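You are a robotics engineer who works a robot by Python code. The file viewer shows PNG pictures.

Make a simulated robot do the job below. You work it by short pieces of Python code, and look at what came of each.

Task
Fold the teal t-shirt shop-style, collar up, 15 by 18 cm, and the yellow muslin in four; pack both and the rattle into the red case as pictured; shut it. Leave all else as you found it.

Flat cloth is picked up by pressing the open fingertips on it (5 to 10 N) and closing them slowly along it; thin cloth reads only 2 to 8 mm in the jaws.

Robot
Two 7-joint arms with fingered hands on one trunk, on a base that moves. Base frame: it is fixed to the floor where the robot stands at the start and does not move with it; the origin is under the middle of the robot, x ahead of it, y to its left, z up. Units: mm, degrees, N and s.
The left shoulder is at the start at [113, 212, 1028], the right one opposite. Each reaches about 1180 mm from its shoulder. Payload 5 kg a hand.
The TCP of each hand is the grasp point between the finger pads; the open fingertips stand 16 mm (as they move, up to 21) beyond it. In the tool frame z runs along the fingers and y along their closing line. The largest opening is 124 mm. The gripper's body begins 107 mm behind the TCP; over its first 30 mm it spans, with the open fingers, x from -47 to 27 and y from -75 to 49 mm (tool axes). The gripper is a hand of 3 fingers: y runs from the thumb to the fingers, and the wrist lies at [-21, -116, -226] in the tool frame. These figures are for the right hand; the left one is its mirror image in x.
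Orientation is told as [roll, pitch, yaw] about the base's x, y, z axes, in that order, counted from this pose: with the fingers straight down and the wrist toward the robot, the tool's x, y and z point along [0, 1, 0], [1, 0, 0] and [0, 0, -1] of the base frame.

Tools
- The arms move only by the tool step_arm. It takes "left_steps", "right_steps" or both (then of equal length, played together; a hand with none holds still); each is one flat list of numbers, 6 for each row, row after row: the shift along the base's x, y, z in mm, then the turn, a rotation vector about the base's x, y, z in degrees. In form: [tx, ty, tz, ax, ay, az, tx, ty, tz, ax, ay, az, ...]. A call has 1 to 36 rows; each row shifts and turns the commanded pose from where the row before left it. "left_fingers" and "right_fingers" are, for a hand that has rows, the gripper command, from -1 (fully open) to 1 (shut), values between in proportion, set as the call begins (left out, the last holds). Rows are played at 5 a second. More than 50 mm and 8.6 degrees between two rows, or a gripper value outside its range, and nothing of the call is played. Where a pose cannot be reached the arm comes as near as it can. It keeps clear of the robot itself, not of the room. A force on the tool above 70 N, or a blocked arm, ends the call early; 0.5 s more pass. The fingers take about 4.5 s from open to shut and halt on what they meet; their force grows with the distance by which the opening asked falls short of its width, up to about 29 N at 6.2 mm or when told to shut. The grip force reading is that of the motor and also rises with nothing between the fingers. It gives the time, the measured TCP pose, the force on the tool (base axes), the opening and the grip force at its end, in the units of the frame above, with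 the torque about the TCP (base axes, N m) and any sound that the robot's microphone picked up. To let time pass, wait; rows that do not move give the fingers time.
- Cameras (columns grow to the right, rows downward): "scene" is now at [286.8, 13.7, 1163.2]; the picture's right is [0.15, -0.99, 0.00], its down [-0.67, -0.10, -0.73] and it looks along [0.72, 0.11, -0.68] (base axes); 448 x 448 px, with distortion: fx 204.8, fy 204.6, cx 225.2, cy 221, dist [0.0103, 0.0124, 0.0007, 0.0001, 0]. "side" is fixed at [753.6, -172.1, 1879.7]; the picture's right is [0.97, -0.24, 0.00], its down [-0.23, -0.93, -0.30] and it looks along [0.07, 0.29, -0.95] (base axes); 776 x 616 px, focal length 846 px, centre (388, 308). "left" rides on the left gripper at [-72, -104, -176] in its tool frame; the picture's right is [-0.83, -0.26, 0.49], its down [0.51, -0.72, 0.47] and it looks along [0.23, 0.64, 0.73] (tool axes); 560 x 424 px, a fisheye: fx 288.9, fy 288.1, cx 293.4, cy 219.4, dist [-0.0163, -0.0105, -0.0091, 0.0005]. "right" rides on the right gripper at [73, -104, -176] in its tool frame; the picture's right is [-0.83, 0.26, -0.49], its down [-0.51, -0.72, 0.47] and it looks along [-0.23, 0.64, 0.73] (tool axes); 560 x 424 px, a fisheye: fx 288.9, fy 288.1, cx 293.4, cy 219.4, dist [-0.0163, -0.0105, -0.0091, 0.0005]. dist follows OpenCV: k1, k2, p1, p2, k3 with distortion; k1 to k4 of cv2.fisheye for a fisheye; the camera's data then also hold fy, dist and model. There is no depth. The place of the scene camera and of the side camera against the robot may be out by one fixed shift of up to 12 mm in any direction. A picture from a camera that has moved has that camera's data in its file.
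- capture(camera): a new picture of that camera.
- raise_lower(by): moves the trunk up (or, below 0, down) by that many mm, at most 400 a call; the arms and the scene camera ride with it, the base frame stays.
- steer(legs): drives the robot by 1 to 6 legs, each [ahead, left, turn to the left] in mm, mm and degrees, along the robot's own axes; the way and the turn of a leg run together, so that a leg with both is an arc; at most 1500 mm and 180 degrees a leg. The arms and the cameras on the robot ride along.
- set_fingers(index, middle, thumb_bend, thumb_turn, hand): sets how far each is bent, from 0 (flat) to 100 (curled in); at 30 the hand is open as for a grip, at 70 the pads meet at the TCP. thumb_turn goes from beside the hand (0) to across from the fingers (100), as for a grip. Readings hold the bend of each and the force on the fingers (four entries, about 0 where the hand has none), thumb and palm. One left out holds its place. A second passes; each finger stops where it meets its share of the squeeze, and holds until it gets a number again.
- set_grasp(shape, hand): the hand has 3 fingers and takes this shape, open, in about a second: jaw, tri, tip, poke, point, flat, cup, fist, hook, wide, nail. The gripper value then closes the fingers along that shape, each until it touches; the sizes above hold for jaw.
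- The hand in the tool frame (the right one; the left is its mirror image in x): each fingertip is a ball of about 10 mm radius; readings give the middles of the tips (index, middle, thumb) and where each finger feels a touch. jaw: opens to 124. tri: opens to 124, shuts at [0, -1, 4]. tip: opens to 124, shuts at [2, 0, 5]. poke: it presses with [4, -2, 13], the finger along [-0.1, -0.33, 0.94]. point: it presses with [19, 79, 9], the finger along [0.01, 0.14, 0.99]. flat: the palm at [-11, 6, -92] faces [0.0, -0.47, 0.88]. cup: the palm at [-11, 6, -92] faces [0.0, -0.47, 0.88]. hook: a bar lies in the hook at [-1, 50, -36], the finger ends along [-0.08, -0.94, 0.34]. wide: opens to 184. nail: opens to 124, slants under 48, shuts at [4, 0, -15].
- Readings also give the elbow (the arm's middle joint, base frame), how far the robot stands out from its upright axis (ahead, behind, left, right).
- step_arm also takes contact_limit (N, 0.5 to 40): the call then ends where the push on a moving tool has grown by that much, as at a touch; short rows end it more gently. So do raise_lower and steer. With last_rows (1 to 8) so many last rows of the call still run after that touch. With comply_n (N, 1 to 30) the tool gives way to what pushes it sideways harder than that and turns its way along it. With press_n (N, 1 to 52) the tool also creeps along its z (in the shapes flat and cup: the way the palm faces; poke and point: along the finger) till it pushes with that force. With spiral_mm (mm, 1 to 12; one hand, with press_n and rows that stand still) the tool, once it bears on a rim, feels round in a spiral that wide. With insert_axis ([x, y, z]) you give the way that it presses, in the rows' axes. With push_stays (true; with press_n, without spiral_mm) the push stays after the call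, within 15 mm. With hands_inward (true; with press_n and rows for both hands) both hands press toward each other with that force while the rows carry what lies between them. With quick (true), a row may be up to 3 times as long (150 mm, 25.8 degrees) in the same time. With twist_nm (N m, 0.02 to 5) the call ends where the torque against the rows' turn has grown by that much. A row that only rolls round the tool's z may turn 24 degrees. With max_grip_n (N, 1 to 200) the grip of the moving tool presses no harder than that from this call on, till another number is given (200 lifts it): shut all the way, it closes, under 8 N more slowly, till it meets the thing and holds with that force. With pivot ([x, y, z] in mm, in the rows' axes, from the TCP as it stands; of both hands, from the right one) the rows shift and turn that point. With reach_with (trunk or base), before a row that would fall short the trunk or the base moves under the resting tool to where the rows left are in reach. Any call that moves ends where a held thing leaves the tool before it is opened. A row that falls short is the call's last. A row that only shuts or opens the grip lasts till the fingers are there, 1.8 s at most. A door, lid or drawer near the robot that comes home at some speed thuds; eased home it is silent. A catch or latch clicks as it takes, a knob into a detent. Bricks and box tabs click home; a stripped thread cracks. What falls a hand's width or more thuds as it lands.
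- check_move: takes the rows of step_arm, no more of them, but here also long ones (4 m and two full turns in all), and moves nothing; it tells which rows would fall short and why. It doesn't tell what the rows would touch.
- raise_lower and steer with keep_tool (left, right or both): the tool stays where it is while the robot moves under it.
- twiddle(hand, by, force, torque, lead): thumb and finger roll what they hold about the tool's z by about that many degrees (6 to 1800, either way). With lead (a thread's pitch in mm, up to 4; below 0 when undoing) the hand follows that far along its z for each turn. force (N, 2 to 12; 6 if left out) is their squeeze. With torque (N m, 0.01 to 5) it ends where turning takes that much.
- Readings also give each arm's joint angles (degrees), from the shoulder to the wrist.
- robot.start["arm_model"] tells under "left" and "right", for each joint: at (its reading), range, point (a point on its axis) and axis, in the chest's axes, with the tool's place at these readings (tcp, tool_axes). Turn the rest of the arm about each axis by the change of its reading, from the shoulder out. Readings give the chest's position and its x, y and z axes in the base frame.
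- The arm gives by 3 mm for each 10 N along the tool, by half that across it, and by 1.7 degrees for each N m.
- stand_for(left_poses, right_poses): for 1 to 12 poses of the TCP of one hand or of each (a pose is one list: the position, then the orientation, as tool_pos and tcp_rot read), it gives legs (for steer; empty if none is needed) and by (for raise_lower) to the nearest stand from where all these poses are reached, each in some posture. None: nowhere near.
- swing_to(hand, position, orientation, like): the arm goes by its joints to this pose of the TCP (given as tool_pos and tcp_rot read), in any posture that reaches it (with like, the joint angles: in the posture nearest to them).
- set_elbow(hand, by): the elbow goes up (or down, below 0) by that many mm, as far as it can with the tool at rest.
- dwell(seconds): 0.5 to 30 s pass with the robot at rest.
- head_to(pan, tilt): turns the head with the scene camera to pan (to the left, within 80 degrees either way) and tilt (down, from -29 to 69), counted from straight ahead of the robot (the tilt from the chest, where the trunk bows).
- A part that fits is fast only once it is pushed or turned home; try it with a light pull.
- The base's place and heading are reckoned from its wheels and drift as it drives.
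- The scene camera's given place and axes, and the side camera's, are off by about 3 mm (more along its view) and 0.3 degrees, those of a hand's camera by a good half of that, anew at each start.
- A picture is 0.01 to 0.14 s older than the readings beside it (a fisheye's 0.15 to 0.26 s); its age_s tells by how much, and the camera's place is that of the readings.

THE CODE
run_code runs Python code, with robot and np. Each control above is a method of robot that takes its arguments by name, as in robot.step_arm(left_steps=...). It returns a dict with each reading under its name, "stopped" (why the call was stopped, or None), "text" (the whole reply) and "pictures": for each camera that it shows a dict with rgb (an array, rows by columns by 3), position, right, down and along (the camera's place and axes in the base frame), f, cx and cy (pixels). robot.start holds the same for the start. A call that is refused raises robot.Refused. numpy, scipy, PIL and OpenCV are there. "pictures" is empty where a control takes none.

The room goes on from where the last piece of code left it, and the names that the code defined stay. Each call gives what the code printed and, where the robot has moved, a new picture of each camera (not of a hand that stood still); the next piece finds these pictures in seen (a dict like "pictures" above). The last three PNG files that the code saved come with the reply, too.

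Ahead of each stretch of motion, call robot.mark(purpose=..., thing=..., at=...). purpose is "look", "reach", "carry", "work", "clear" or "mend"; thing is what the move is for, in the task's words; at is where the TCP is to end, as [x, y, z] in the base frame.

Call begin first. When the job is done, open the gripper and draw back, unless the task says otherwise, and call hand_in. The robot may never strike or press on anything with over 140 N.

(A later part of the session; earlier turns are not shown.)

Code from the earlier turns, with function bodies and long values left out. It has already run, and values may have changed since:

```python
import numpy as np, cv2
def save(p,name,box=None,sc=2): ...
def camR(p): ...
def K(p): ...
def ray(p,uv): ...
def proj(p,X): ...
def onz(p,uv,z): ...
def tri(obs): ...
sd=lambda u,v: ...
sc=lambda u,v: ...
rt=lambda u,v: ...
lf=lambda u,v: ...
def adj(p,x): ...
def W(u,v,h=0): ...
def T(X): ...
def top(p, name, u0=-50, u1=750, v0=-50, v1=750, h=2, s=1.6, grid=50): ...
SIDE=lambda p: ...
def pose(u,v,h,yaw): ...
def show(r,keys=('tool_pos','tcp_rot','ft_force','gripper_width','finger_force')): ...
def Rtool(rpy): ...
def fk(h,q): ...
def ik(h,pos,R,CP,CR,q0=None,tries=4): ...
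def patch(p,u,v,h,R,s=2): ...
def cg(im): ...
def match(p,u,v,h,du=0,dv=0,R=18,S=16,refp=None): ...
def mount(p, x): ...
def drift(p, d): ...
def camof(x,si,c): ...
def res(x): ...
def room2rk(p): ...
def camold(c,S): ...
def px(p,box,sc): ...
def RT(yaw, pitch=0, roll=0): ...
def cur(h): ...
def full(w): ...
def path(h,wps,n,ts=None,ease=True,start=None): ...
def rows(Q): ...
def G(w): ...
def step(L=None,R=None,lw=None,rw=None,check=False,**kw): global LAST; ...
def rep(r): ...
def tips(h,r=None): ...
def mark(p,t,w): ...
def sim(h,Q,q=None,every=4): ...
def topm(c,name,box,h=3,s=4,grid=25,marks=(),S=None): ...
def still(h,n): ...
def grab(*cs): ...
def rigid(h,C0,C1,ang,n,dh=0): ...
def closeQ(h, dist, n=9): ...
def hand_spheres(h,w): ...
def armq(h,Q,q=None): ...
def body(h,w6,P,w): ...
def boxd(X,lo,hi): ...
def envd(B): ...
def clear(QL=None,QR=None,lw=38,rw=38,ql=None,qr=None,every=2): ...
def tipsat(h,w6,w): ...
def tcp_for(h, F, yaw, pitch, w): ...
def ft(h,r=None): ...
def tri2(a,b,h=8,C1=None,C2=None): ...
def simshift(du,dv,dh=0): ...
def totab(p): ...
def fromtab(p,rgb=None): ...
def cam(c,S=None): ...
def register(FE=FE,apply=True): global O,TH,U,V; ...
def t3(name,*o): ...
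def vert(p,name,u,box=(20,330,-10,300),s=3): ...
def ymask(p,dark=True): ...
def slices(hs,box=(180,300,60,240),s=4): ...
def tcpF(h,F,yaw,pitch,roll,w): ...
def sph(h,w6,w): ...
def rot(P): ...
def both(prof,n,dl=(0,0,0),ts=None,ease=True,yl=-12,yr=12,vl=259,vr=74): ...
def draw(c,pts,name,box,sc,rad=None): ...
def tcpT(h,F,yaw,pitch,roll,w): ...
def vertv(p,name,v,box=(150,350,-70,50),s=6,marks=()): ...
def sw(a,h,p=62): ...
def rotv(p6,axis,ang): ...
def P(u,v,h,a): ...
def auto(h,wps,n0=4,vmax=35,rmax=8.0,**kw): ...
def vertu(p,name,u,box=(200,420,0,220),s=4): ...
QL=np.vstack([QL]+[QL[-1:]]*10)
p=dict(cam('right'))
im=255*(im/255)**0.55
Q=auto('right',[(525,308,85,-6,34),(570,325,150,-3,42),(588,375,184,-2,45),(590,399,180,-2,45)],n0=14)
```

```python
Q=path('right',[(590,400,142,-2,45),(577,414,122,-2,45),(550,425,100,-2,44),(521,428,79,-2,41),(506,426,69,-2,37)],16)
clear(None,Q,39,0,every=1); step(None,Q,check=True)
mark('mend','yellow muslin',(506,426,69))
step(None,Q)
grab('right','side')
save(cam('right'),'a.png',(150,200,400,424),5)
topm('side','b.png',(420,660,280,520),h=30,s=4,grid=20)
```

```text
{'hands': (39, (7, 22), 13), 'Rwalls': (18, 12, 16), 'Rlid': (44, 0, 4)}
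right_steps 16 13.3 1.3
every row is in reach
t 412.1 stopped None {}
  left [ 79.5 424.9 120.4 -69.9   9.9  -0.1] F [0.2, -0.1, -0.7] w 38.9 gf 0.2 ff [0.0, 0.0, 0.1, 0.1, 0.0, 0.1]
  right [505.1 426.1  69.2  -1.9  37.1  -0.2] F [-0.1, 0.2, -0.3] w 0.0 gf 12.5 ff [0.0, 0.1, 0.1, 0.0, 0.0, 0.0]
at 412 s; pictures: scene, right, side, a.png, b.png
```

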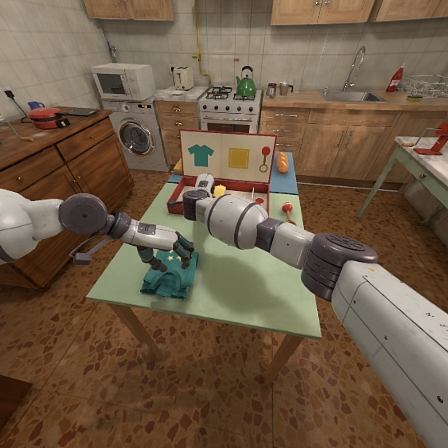

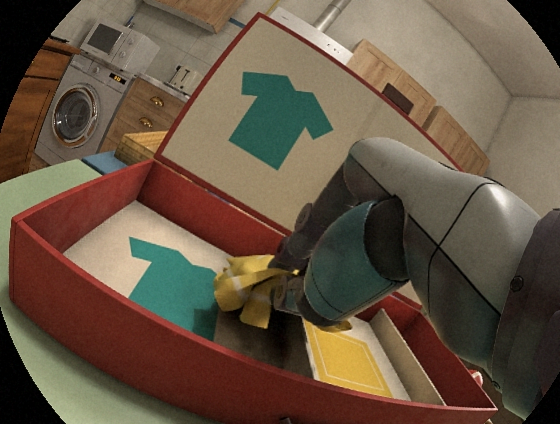

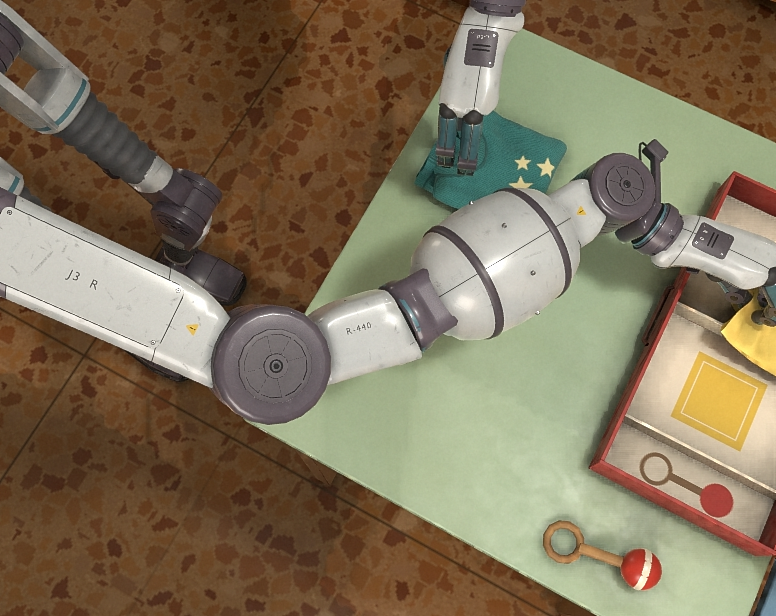

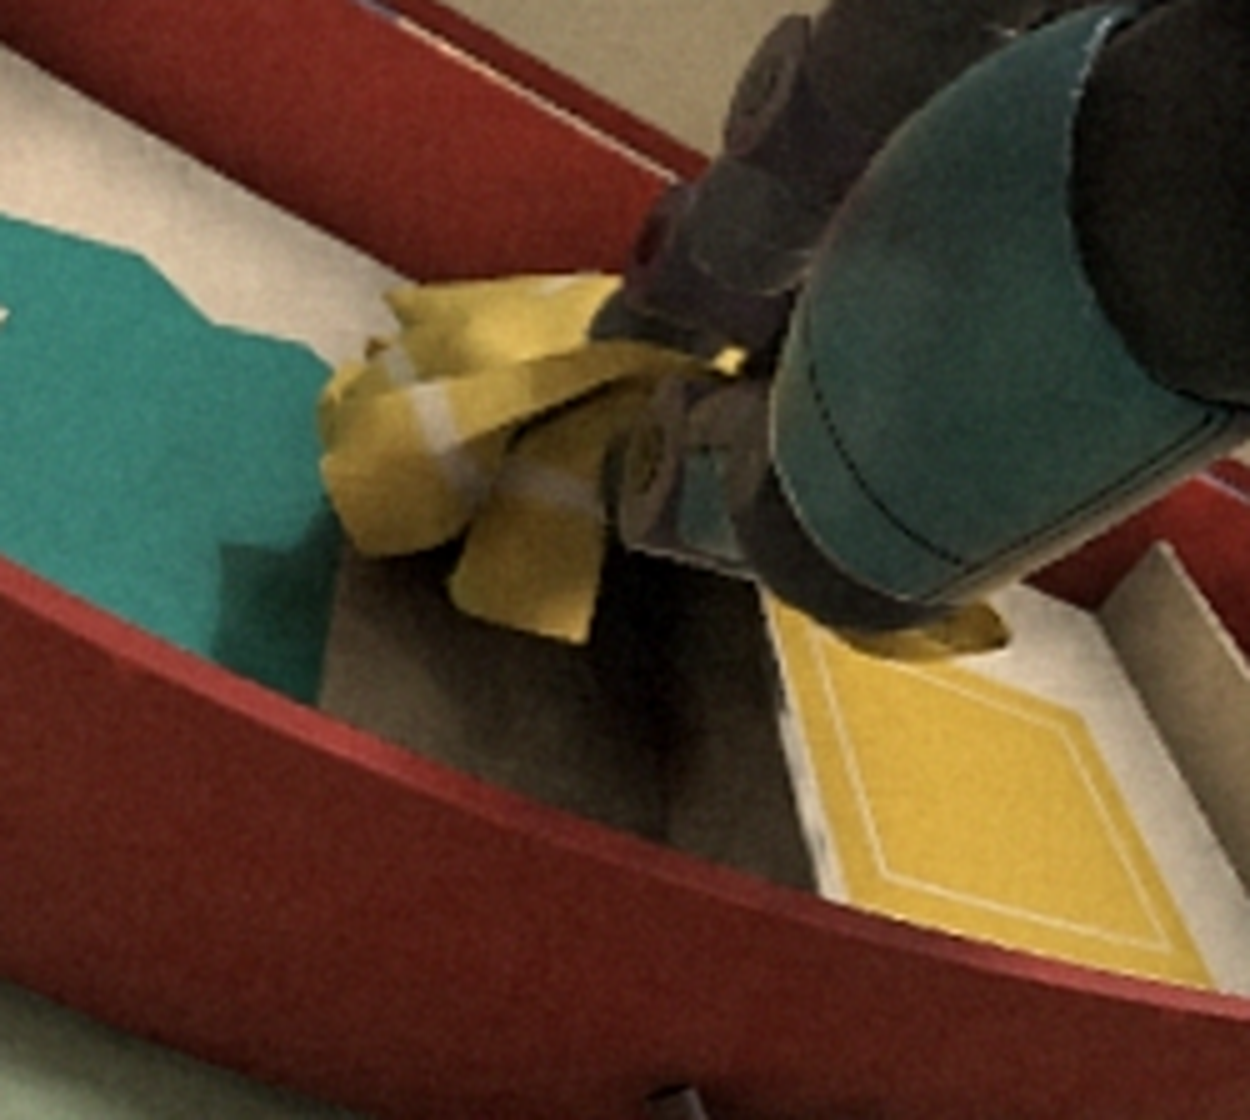

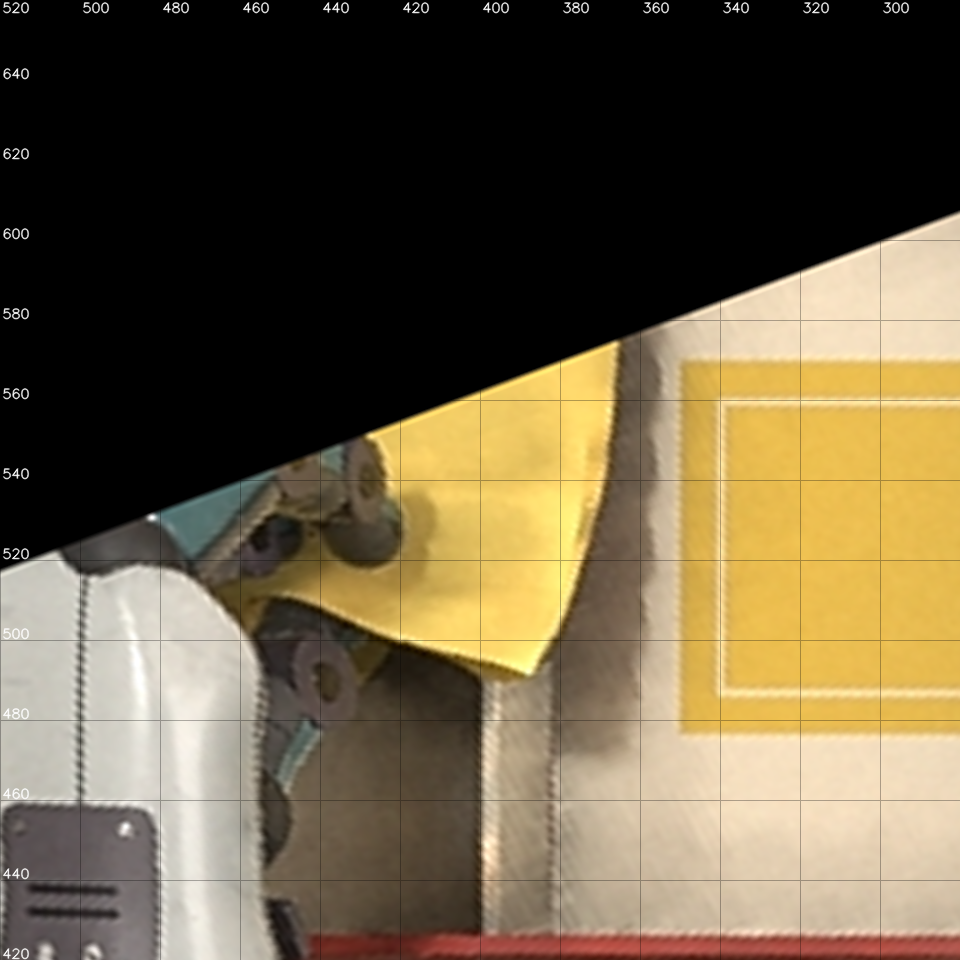

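```python
Q=path('right',[(503,400,65,-4,36),(502,374,63,-6,34),(502,350,54,-8,30)],11)
clear(None,Q,39,0,every=1)
mark('carry','yellow muslin',(502,305,40))
step(None,Q)
grab('right','side')
save(cam('right'),'a.png',(150,180,400,400),5)
topm('side','b.png',(420,660,240,480),h=20,s=4,grid=20)
```

```text
{'hands': (59, (7, 22), 0), 'Rwalls': (9, 10, 5)}
t 414.7 stopped None {}
  left [ 79.4 424.9 120.4 -69.9   9.9  -0.1] F [0.1, 0.0, -0.7] w 38.9 gf 0.0 ff [0.0, 0.0, 0.1, 0.0, 0.0, 0.1]
  right [502.3 349.6  54.1  -8.3  29.9   0.3] F [0.0, 0.3, 0.2] w 0.0 gf 12.6 ff [0.0, 0.1, 0.0, 0.0, 0.1, 0.0]
at 415 s; pictures: scene, right, side, a.png, b.png
```

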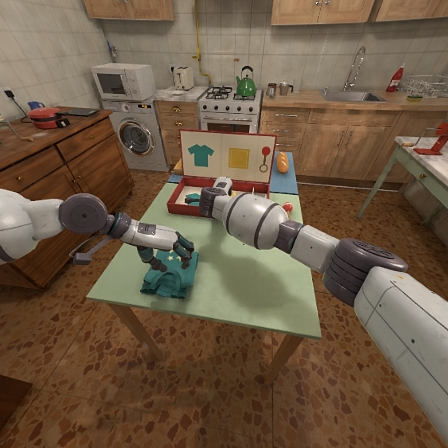

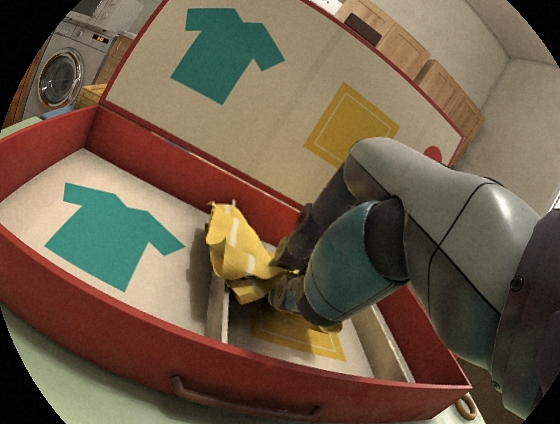

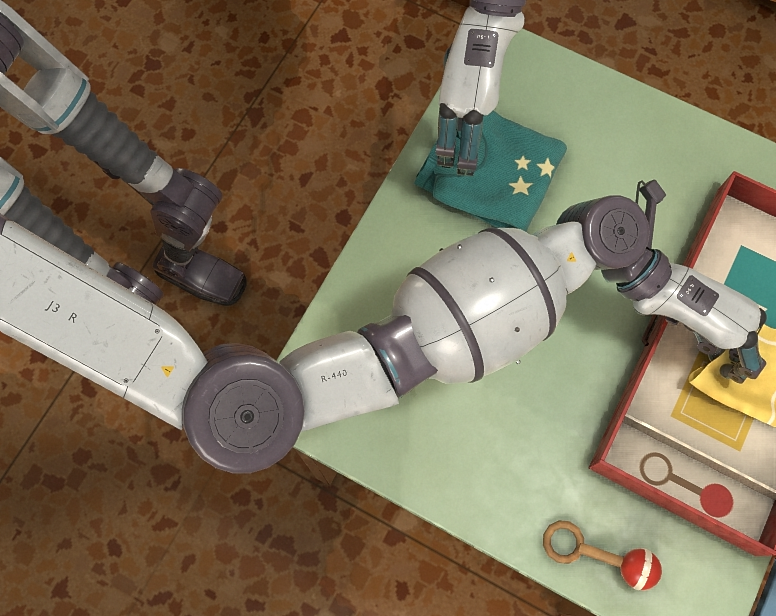

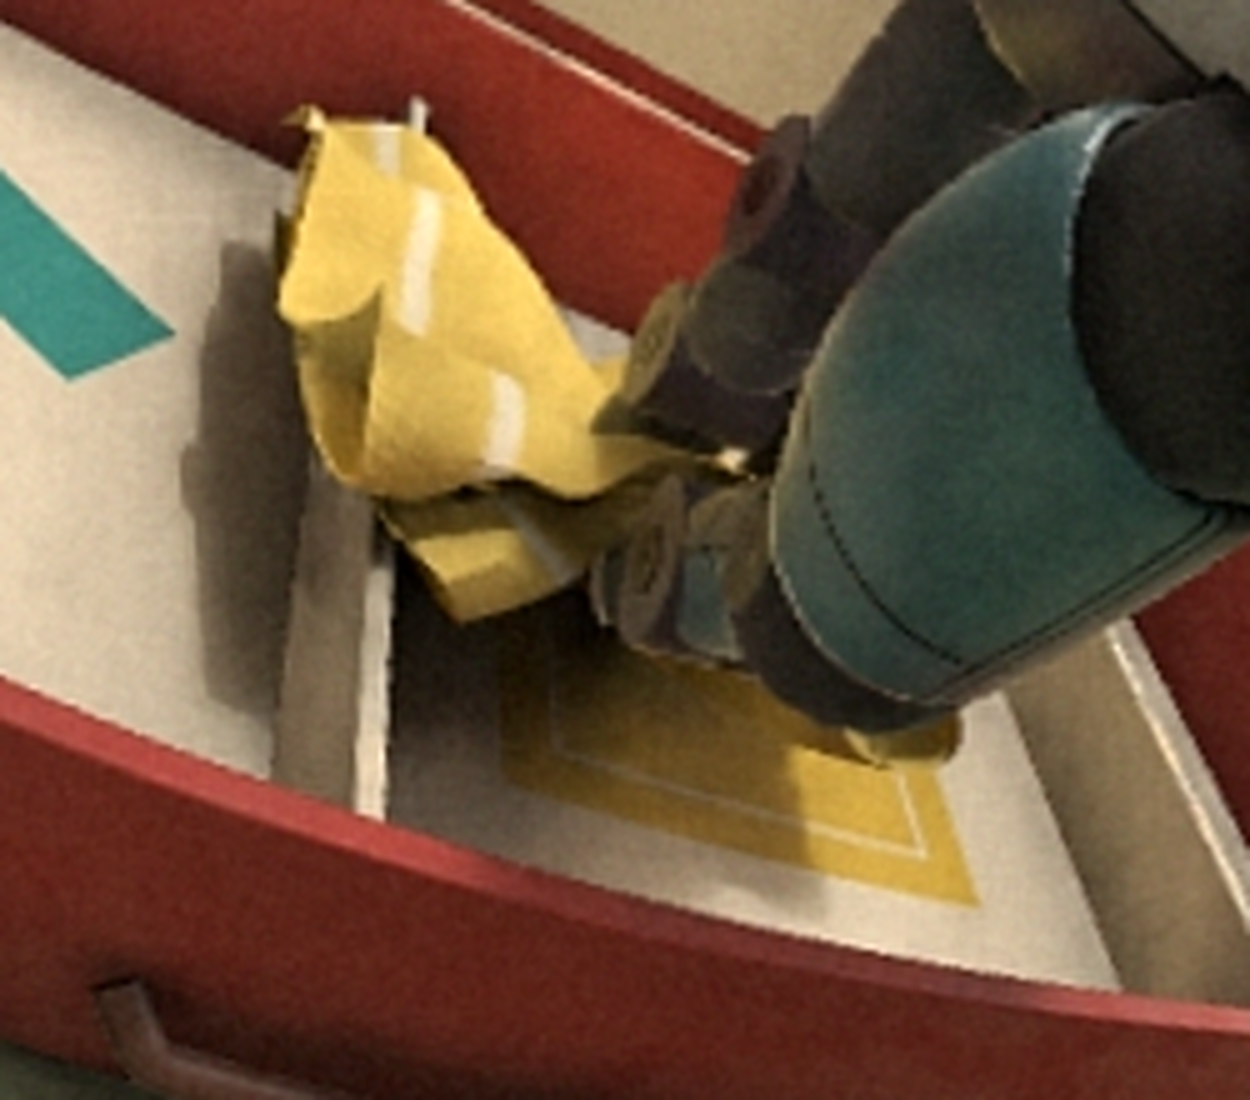

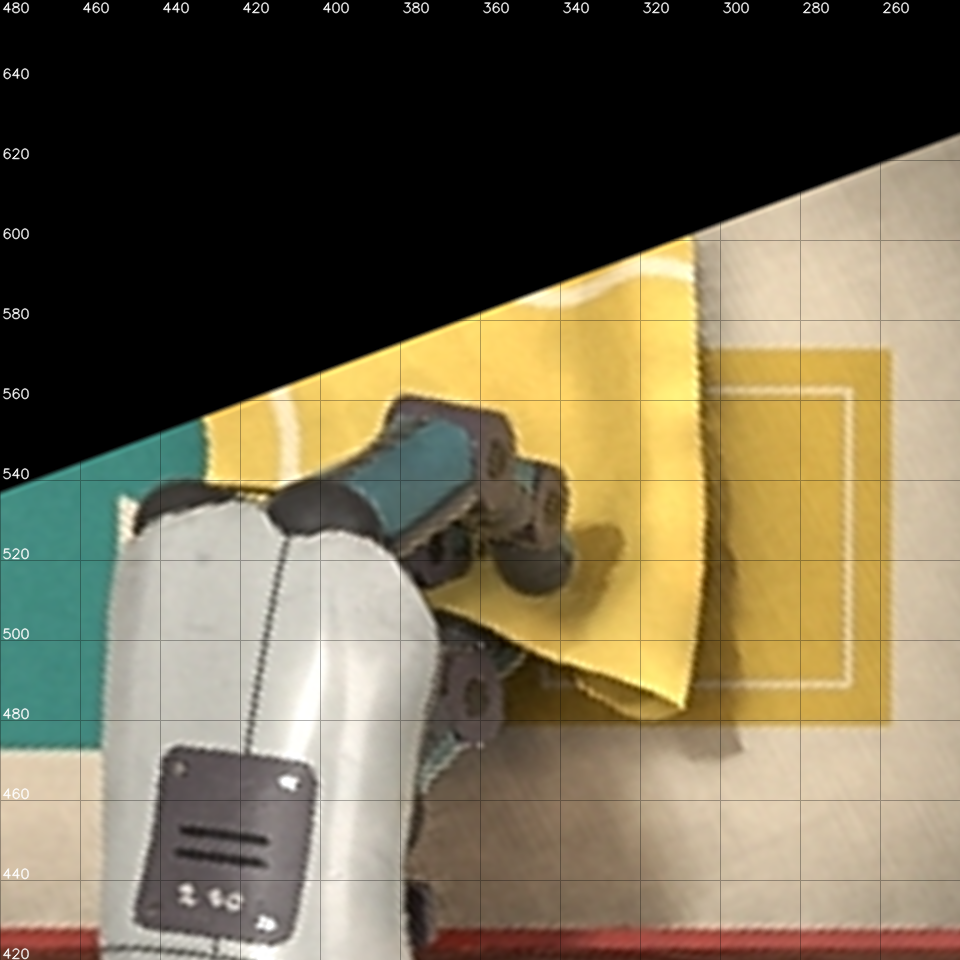

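```python
Q=path('right',[(507,343,39,-8,24),(509,329,32,-9,21),(508,303,30.5,-10,20)],10)
clear(None,Q,39,0,every=1)
mark('carry','yellow muslin',(508,303,30))
step(None,Q)
grab('right','side')
save(cam('right'),'a.png',(150,160,400,380),5)
topm('side','b.png',(420,660,200,440),h=12,s=4,grid=20)
topm('right','c.png',(440,640,230,420),h=10,s=5,grid=20)
```

```text
{'hands': (99, (7, 20), 0), 'Rwalls': (12, 12, 0)}
t 418.0 stopped None {}
  left [ 79.4 424.9 120.5 -69.9   9.9  -0.1] F [0.2, 0.2, -0.6] w 38.9 gf 0.2 ff [0.0, 0.0, 0.1, 0.0, 0.1, 0.1]
  right [508.2 303.9  30.5  -9.4  20.2  -0.2] F [-0.2, 0.2, 0.8] w 0.0 gf 13.1 ff [0.0, 0.0, 0.0, 0.0, 0.0, 0.0]
at 418 s; pictures: scene, right, side, a.png, b.png, c.png
```

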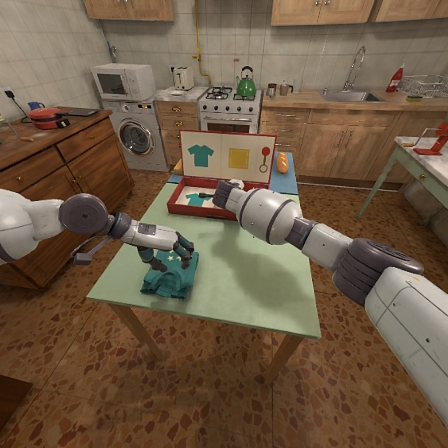

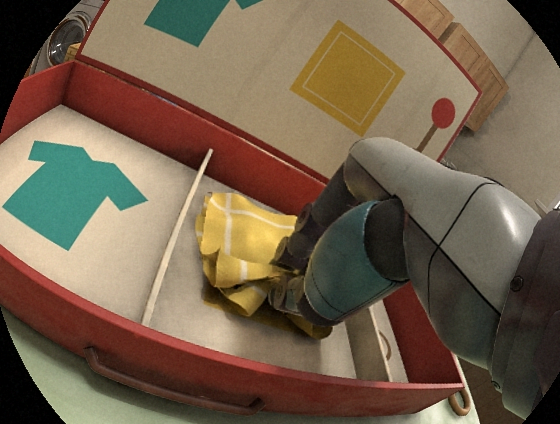

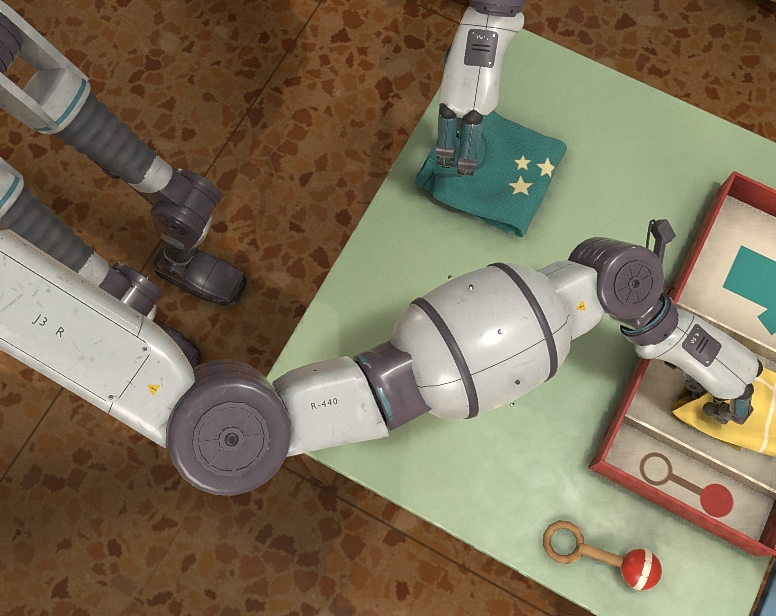

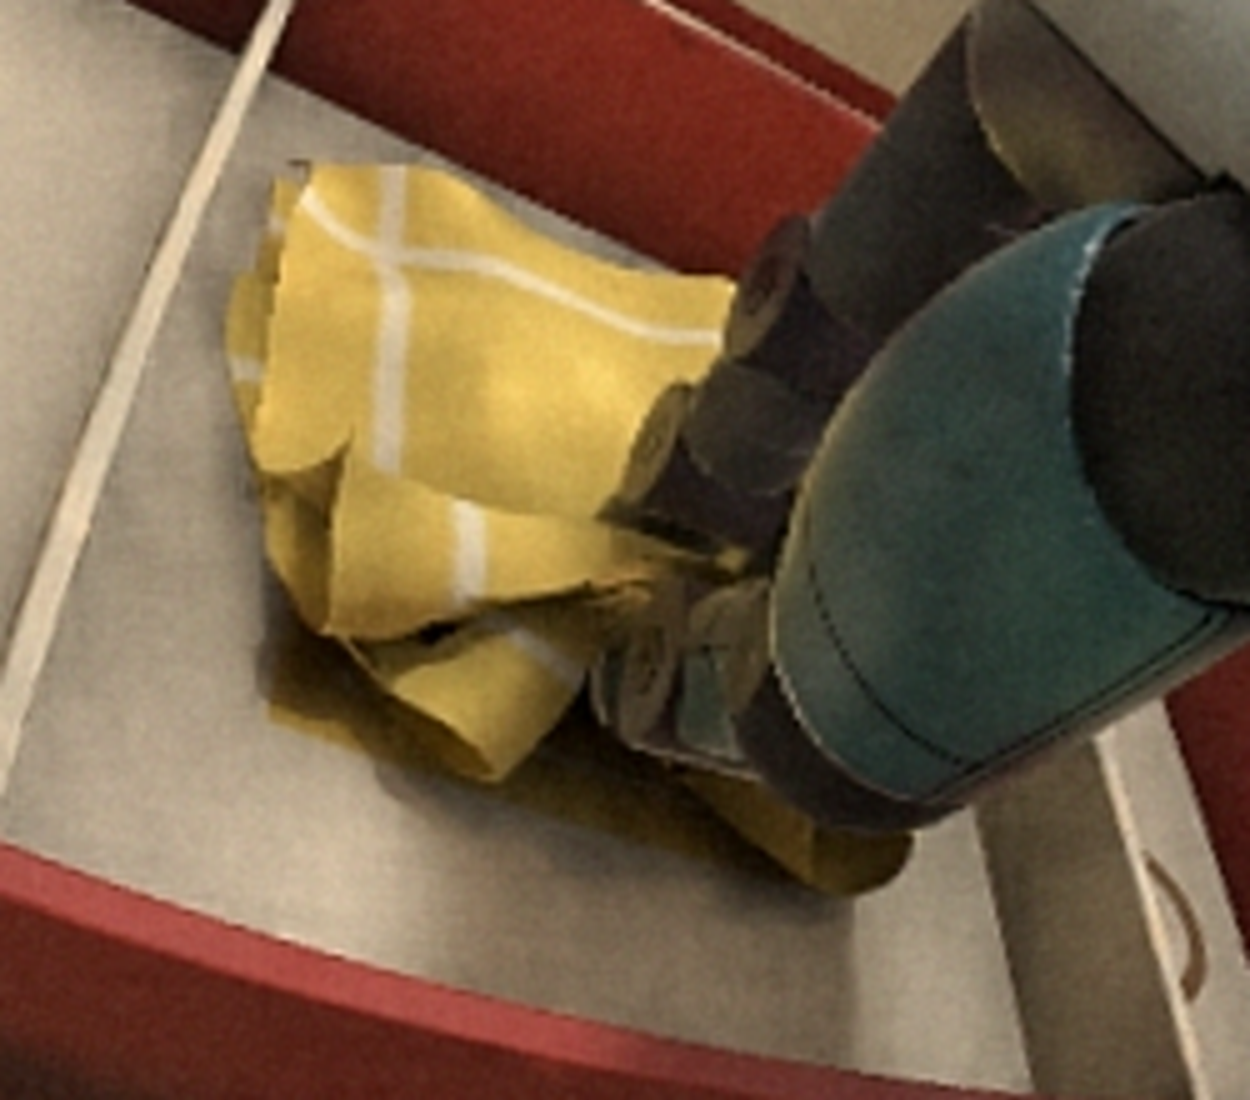

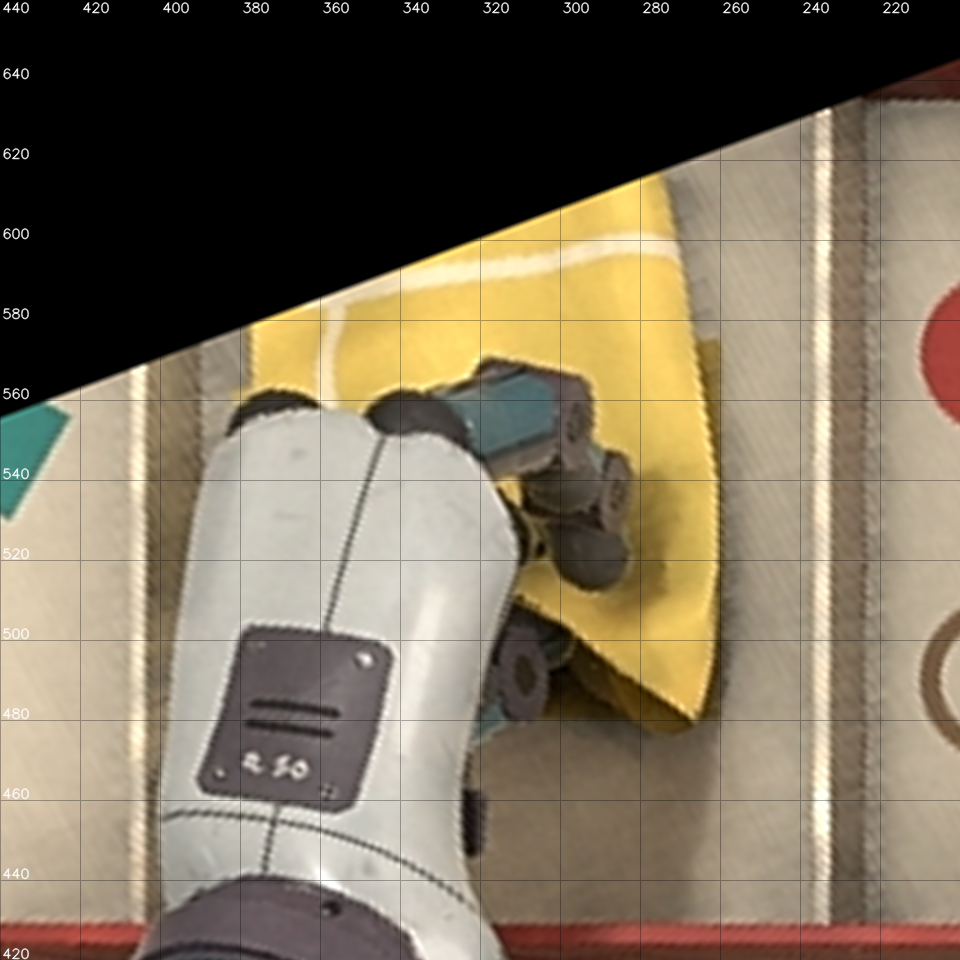

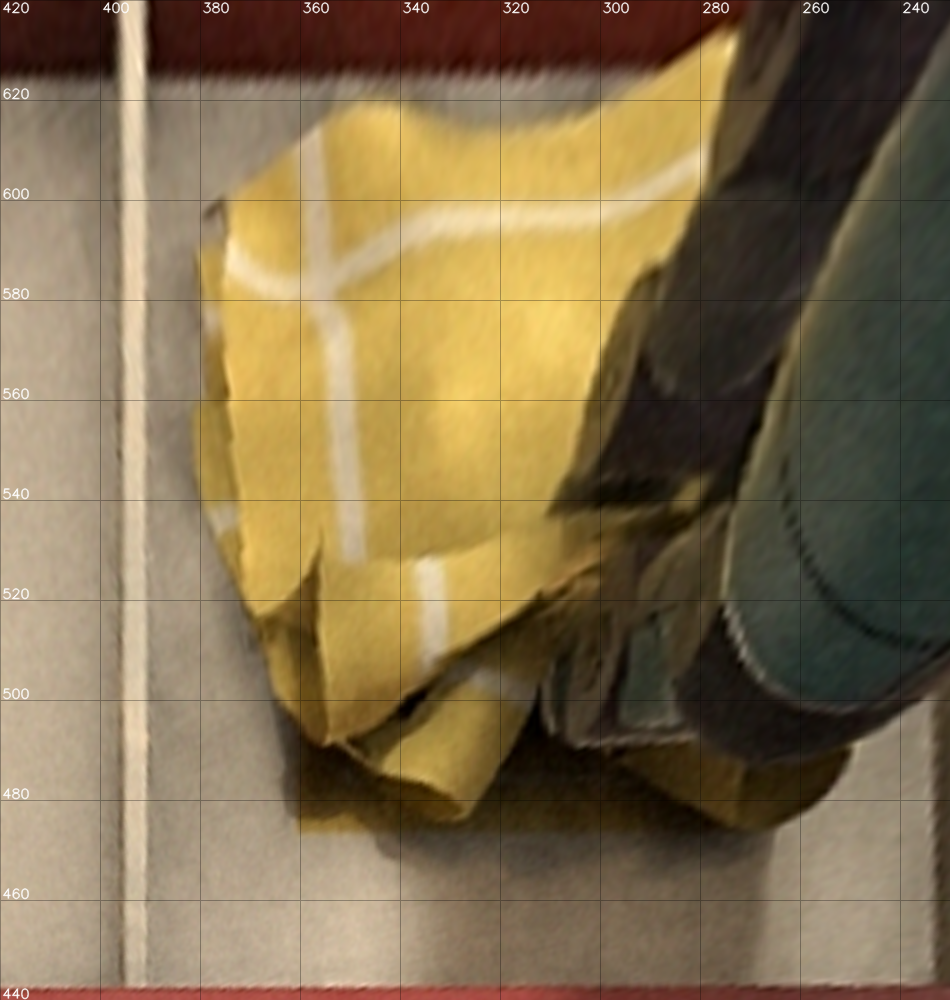

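```python
Qa=path('right',[(504,304,33,-9,17)],4,ease=False)
Qb=path('right',[(490,304,37,-8,9),(479,304,48,-6,5),(476,304,85,-4,8),(470,304,125,-2,14)],12,start=Qa[-1])
def wallgap(h,Q,w):
    m=999
    for q in Q:
        B=sph(h,q-[0,0,4,0,0,0],w); Bi=np.vstack([B[i]*(1-t)+B[i+1]*t for i in (0,1,2,3,5,6,7,8,10,11,12,14,15) for t in np.linspace(0,1,5)]+[B[17]])
        walls=[((417,156,0),(422,592,58)),((632,156,0),(640,592,58)),((417,156,0),(640,161,58)),((417,587,0),(640,592,58)),((417,394,0),(640,398,37)),((417,227,0),(640,231,37))]
        m=min(m,min((boxd(Bi[:,:3],a,b)-Bi[:,3]).min() for a,b in walls))
    return round(float(m),1)
print(wallgap('right',Qa,16),wallgap('right',Qb,16))
if min(wallgap('right',Qa,16),wallgap('right',Qb,16))>2:
    mark('clear','yellow muslin',(470,304,125))
    step(None,Qa,rw=16)
    step(None,Qb)
    grab('right','side')
    save(cam('right'),'a.png',None,2)
    topm('side','b.png',(420,660,200,440),h=12,s=4,grid=20)
    topm('right','c.png',(440,640,230,420),h=10,s=5,grid=20)
```

```text
5.4 7.7
t 419.1 stopped None {}
  left [ 79.5 425.  120.4 -69.9   9.9  -0.1] F [0.2, 0.2, -0.7] w 38.9 gf 0.0 ff [0.0, 0.0, 0.0, 0.0, 0.0, 0.1]
  right [504.4 303.7  32.2  -9.6  16.7   0.1] F [-0.3, 0.4, -0.1] w 18.0 gf 0.1 ff [0.0, 0.0, 0.0, 0.0, 0.0, 0.0]
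t 422.0 stopped None {}
  left [ 79.4 424.9 120.5 -69.9   9.9  -0.1] F [0.3, 0.1, -1.1] w 38.9 gf 0.0 ff [0.0, 0.0, 0.0, 0.0, 0.0, 0.0]
  right [470.2 303.4 124.9  -2.4  13.6   0.1] F [-0.1, 0.1, -0.2] w 17.7 gf 0.1 ff [0.1, 0.1, 0.0, 0.0, 0.0, 0.0]
at 422 s; pictures: scene, right, side, a.png, b.png, c.png
```

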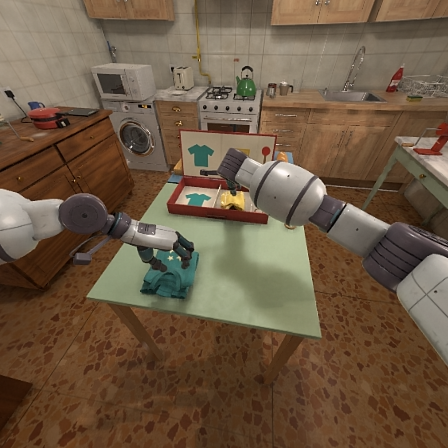

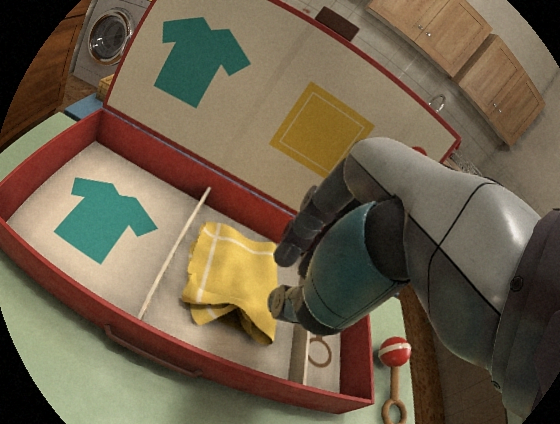

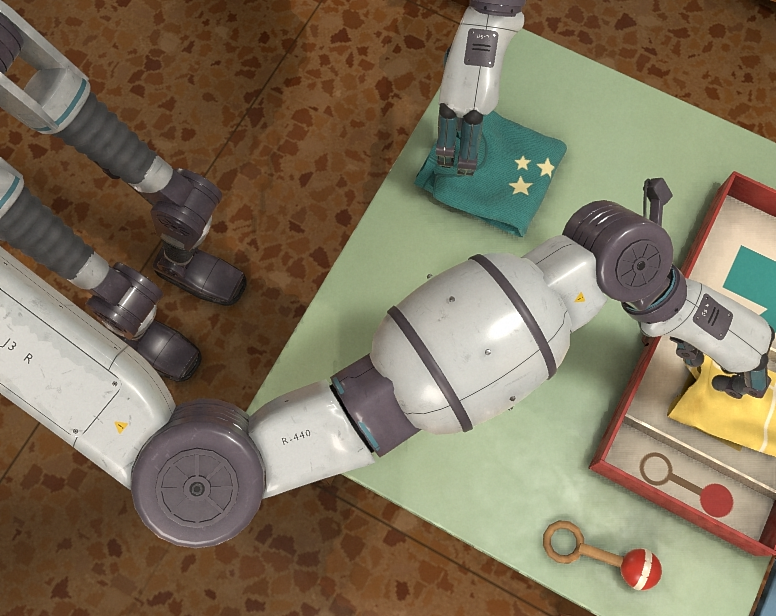

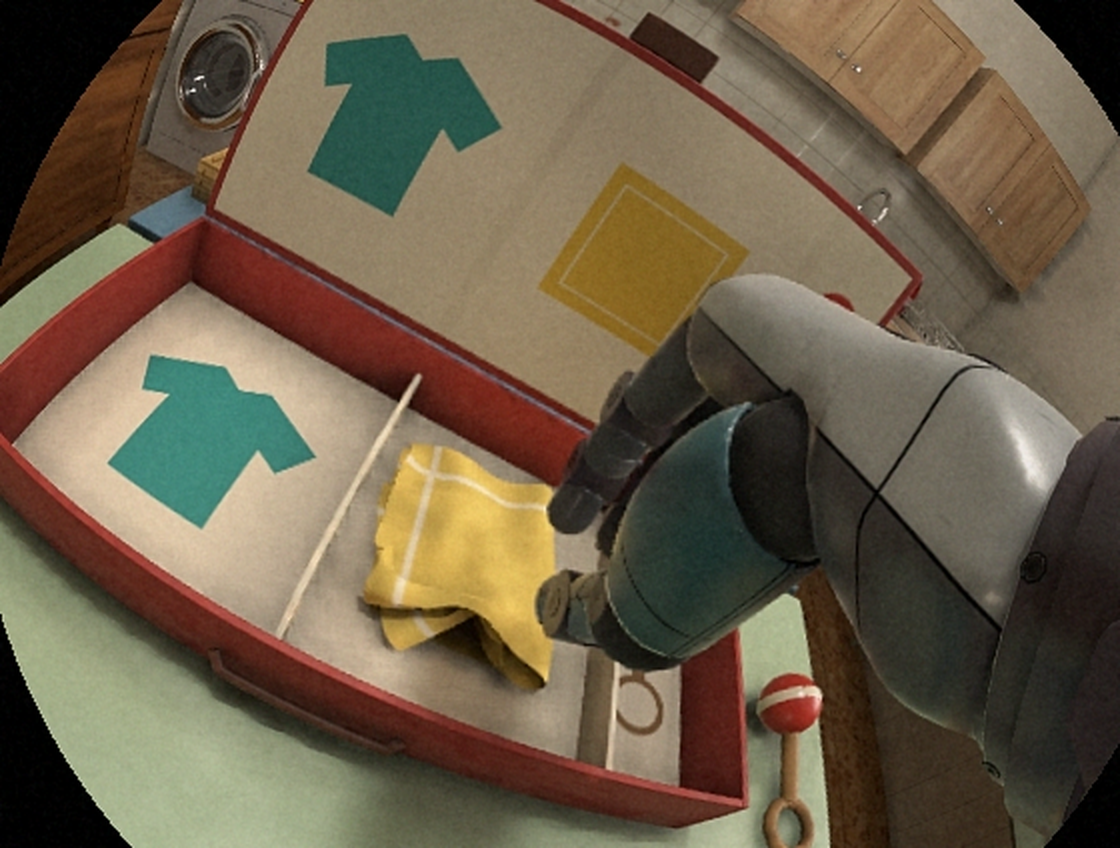

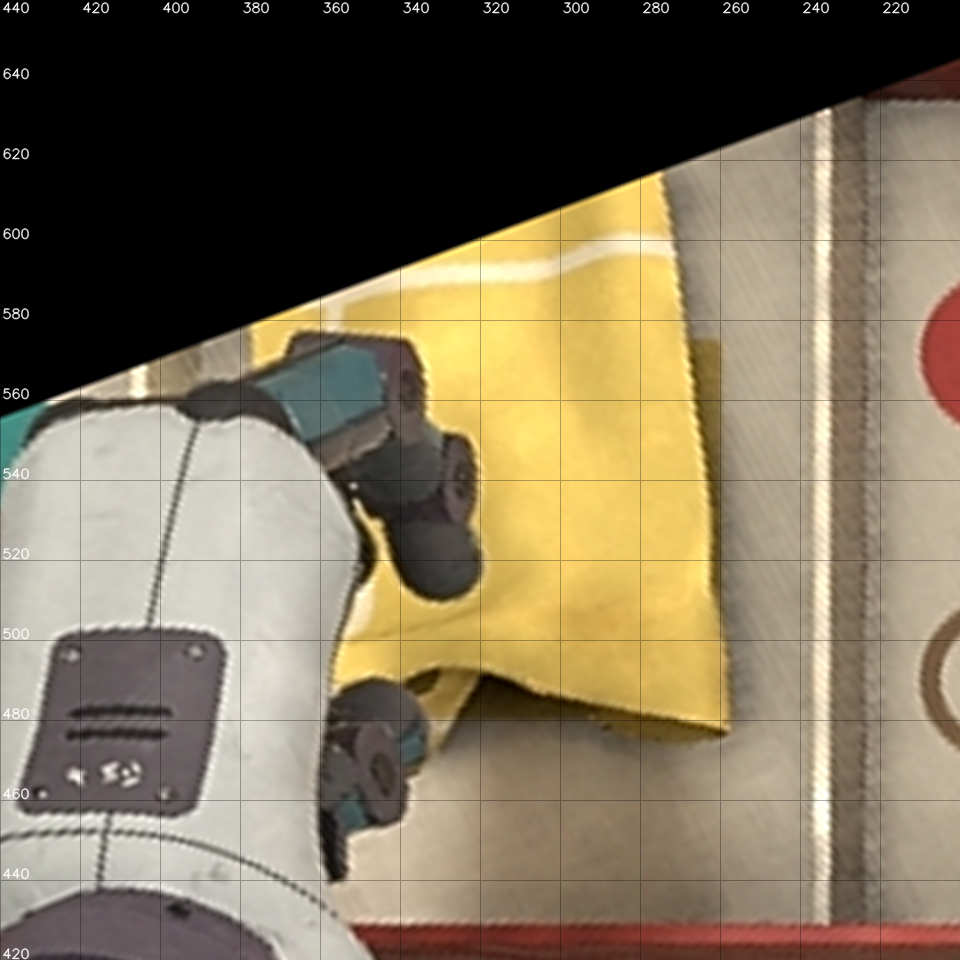

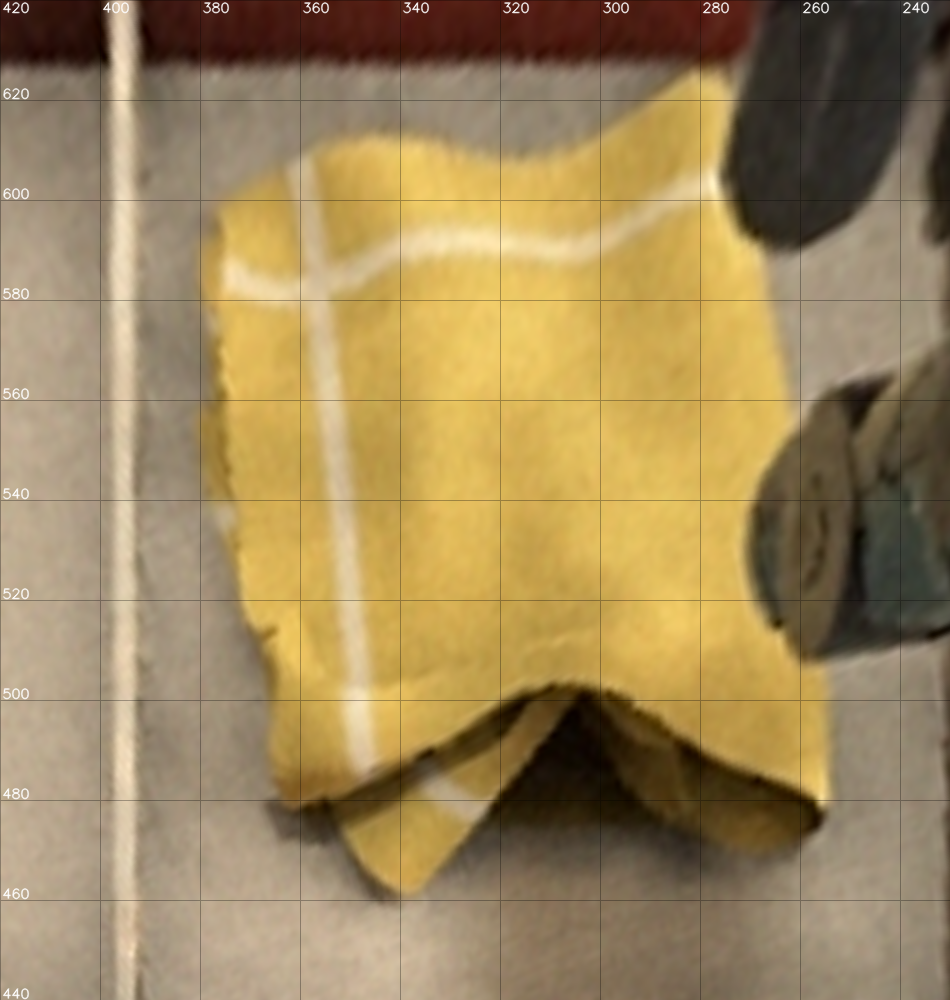

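```python
Qa=path('right',[(478,316,80,0,2),(481,320,52,0,-5)],7)
Qb=path('right',[(480,320,23,0,-5)],6,ease=False,start=Qa[-1])
print(wallgap('right',Qa,18),wallgap('right',Qb,18),tipsat('right',Qb[-1],18).round())
mark('work','yellow muslin',(480,320,26))
step(None,Qa)
step(None,Qb,contact_limit=3)
grab('right','side')
topm('right','c.png',(440,640,230,420),h=10,s=5,grid=20)
topm('side','b.png',(420,660,200,440),h=12,s=4,grid=20)
```

```text
17.6 5.8 [[499. 329.  17.]
 [499. 304.  17.]
 [461. 320.  22.]]
t 423.7 stopped None {}
  left [ 79.6 424.9 120.4 -69.9   9.9  -0.1] F [0.3, -0.2, -1.0] w 38.9 gf 0.1 ff [0.0, 0.0, 0.1, 0.0, 0.0, 0.0]
  right [481.2 320.1  51.9   0.2  -4.8   0.1] F [0.1, 0.4, 0.3] w 17.7 gf 0.1 ff [0.0, 0.0, 0.0, 0.0, 0.0, 0.0]
t 425.8 stopped stopped in row 6 (right hand): the force on the tool changed by as much as was asked; the commanded pose now lies on the row's line, as far along as the tool got {}
  left [ 79.4 425.  120.5 -69.9   9.9  -0.1] F [0.1, -0.1, -1.1] w 38.9 gf 0.1 ff [0.0, 0.1, 0.0, 0.0, 0.1, 0.0]
  right [480.9 320.6  25.4   0.2  -4.6   0.1] F [0.1, 0.2, 1.6] w 17.2 gf 0.1 ff [0.1, 0.0, 0.1, 0.0, 0.0, 0.0]
at 426 s; pictures: scene, right, side, c.png, b.png
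```

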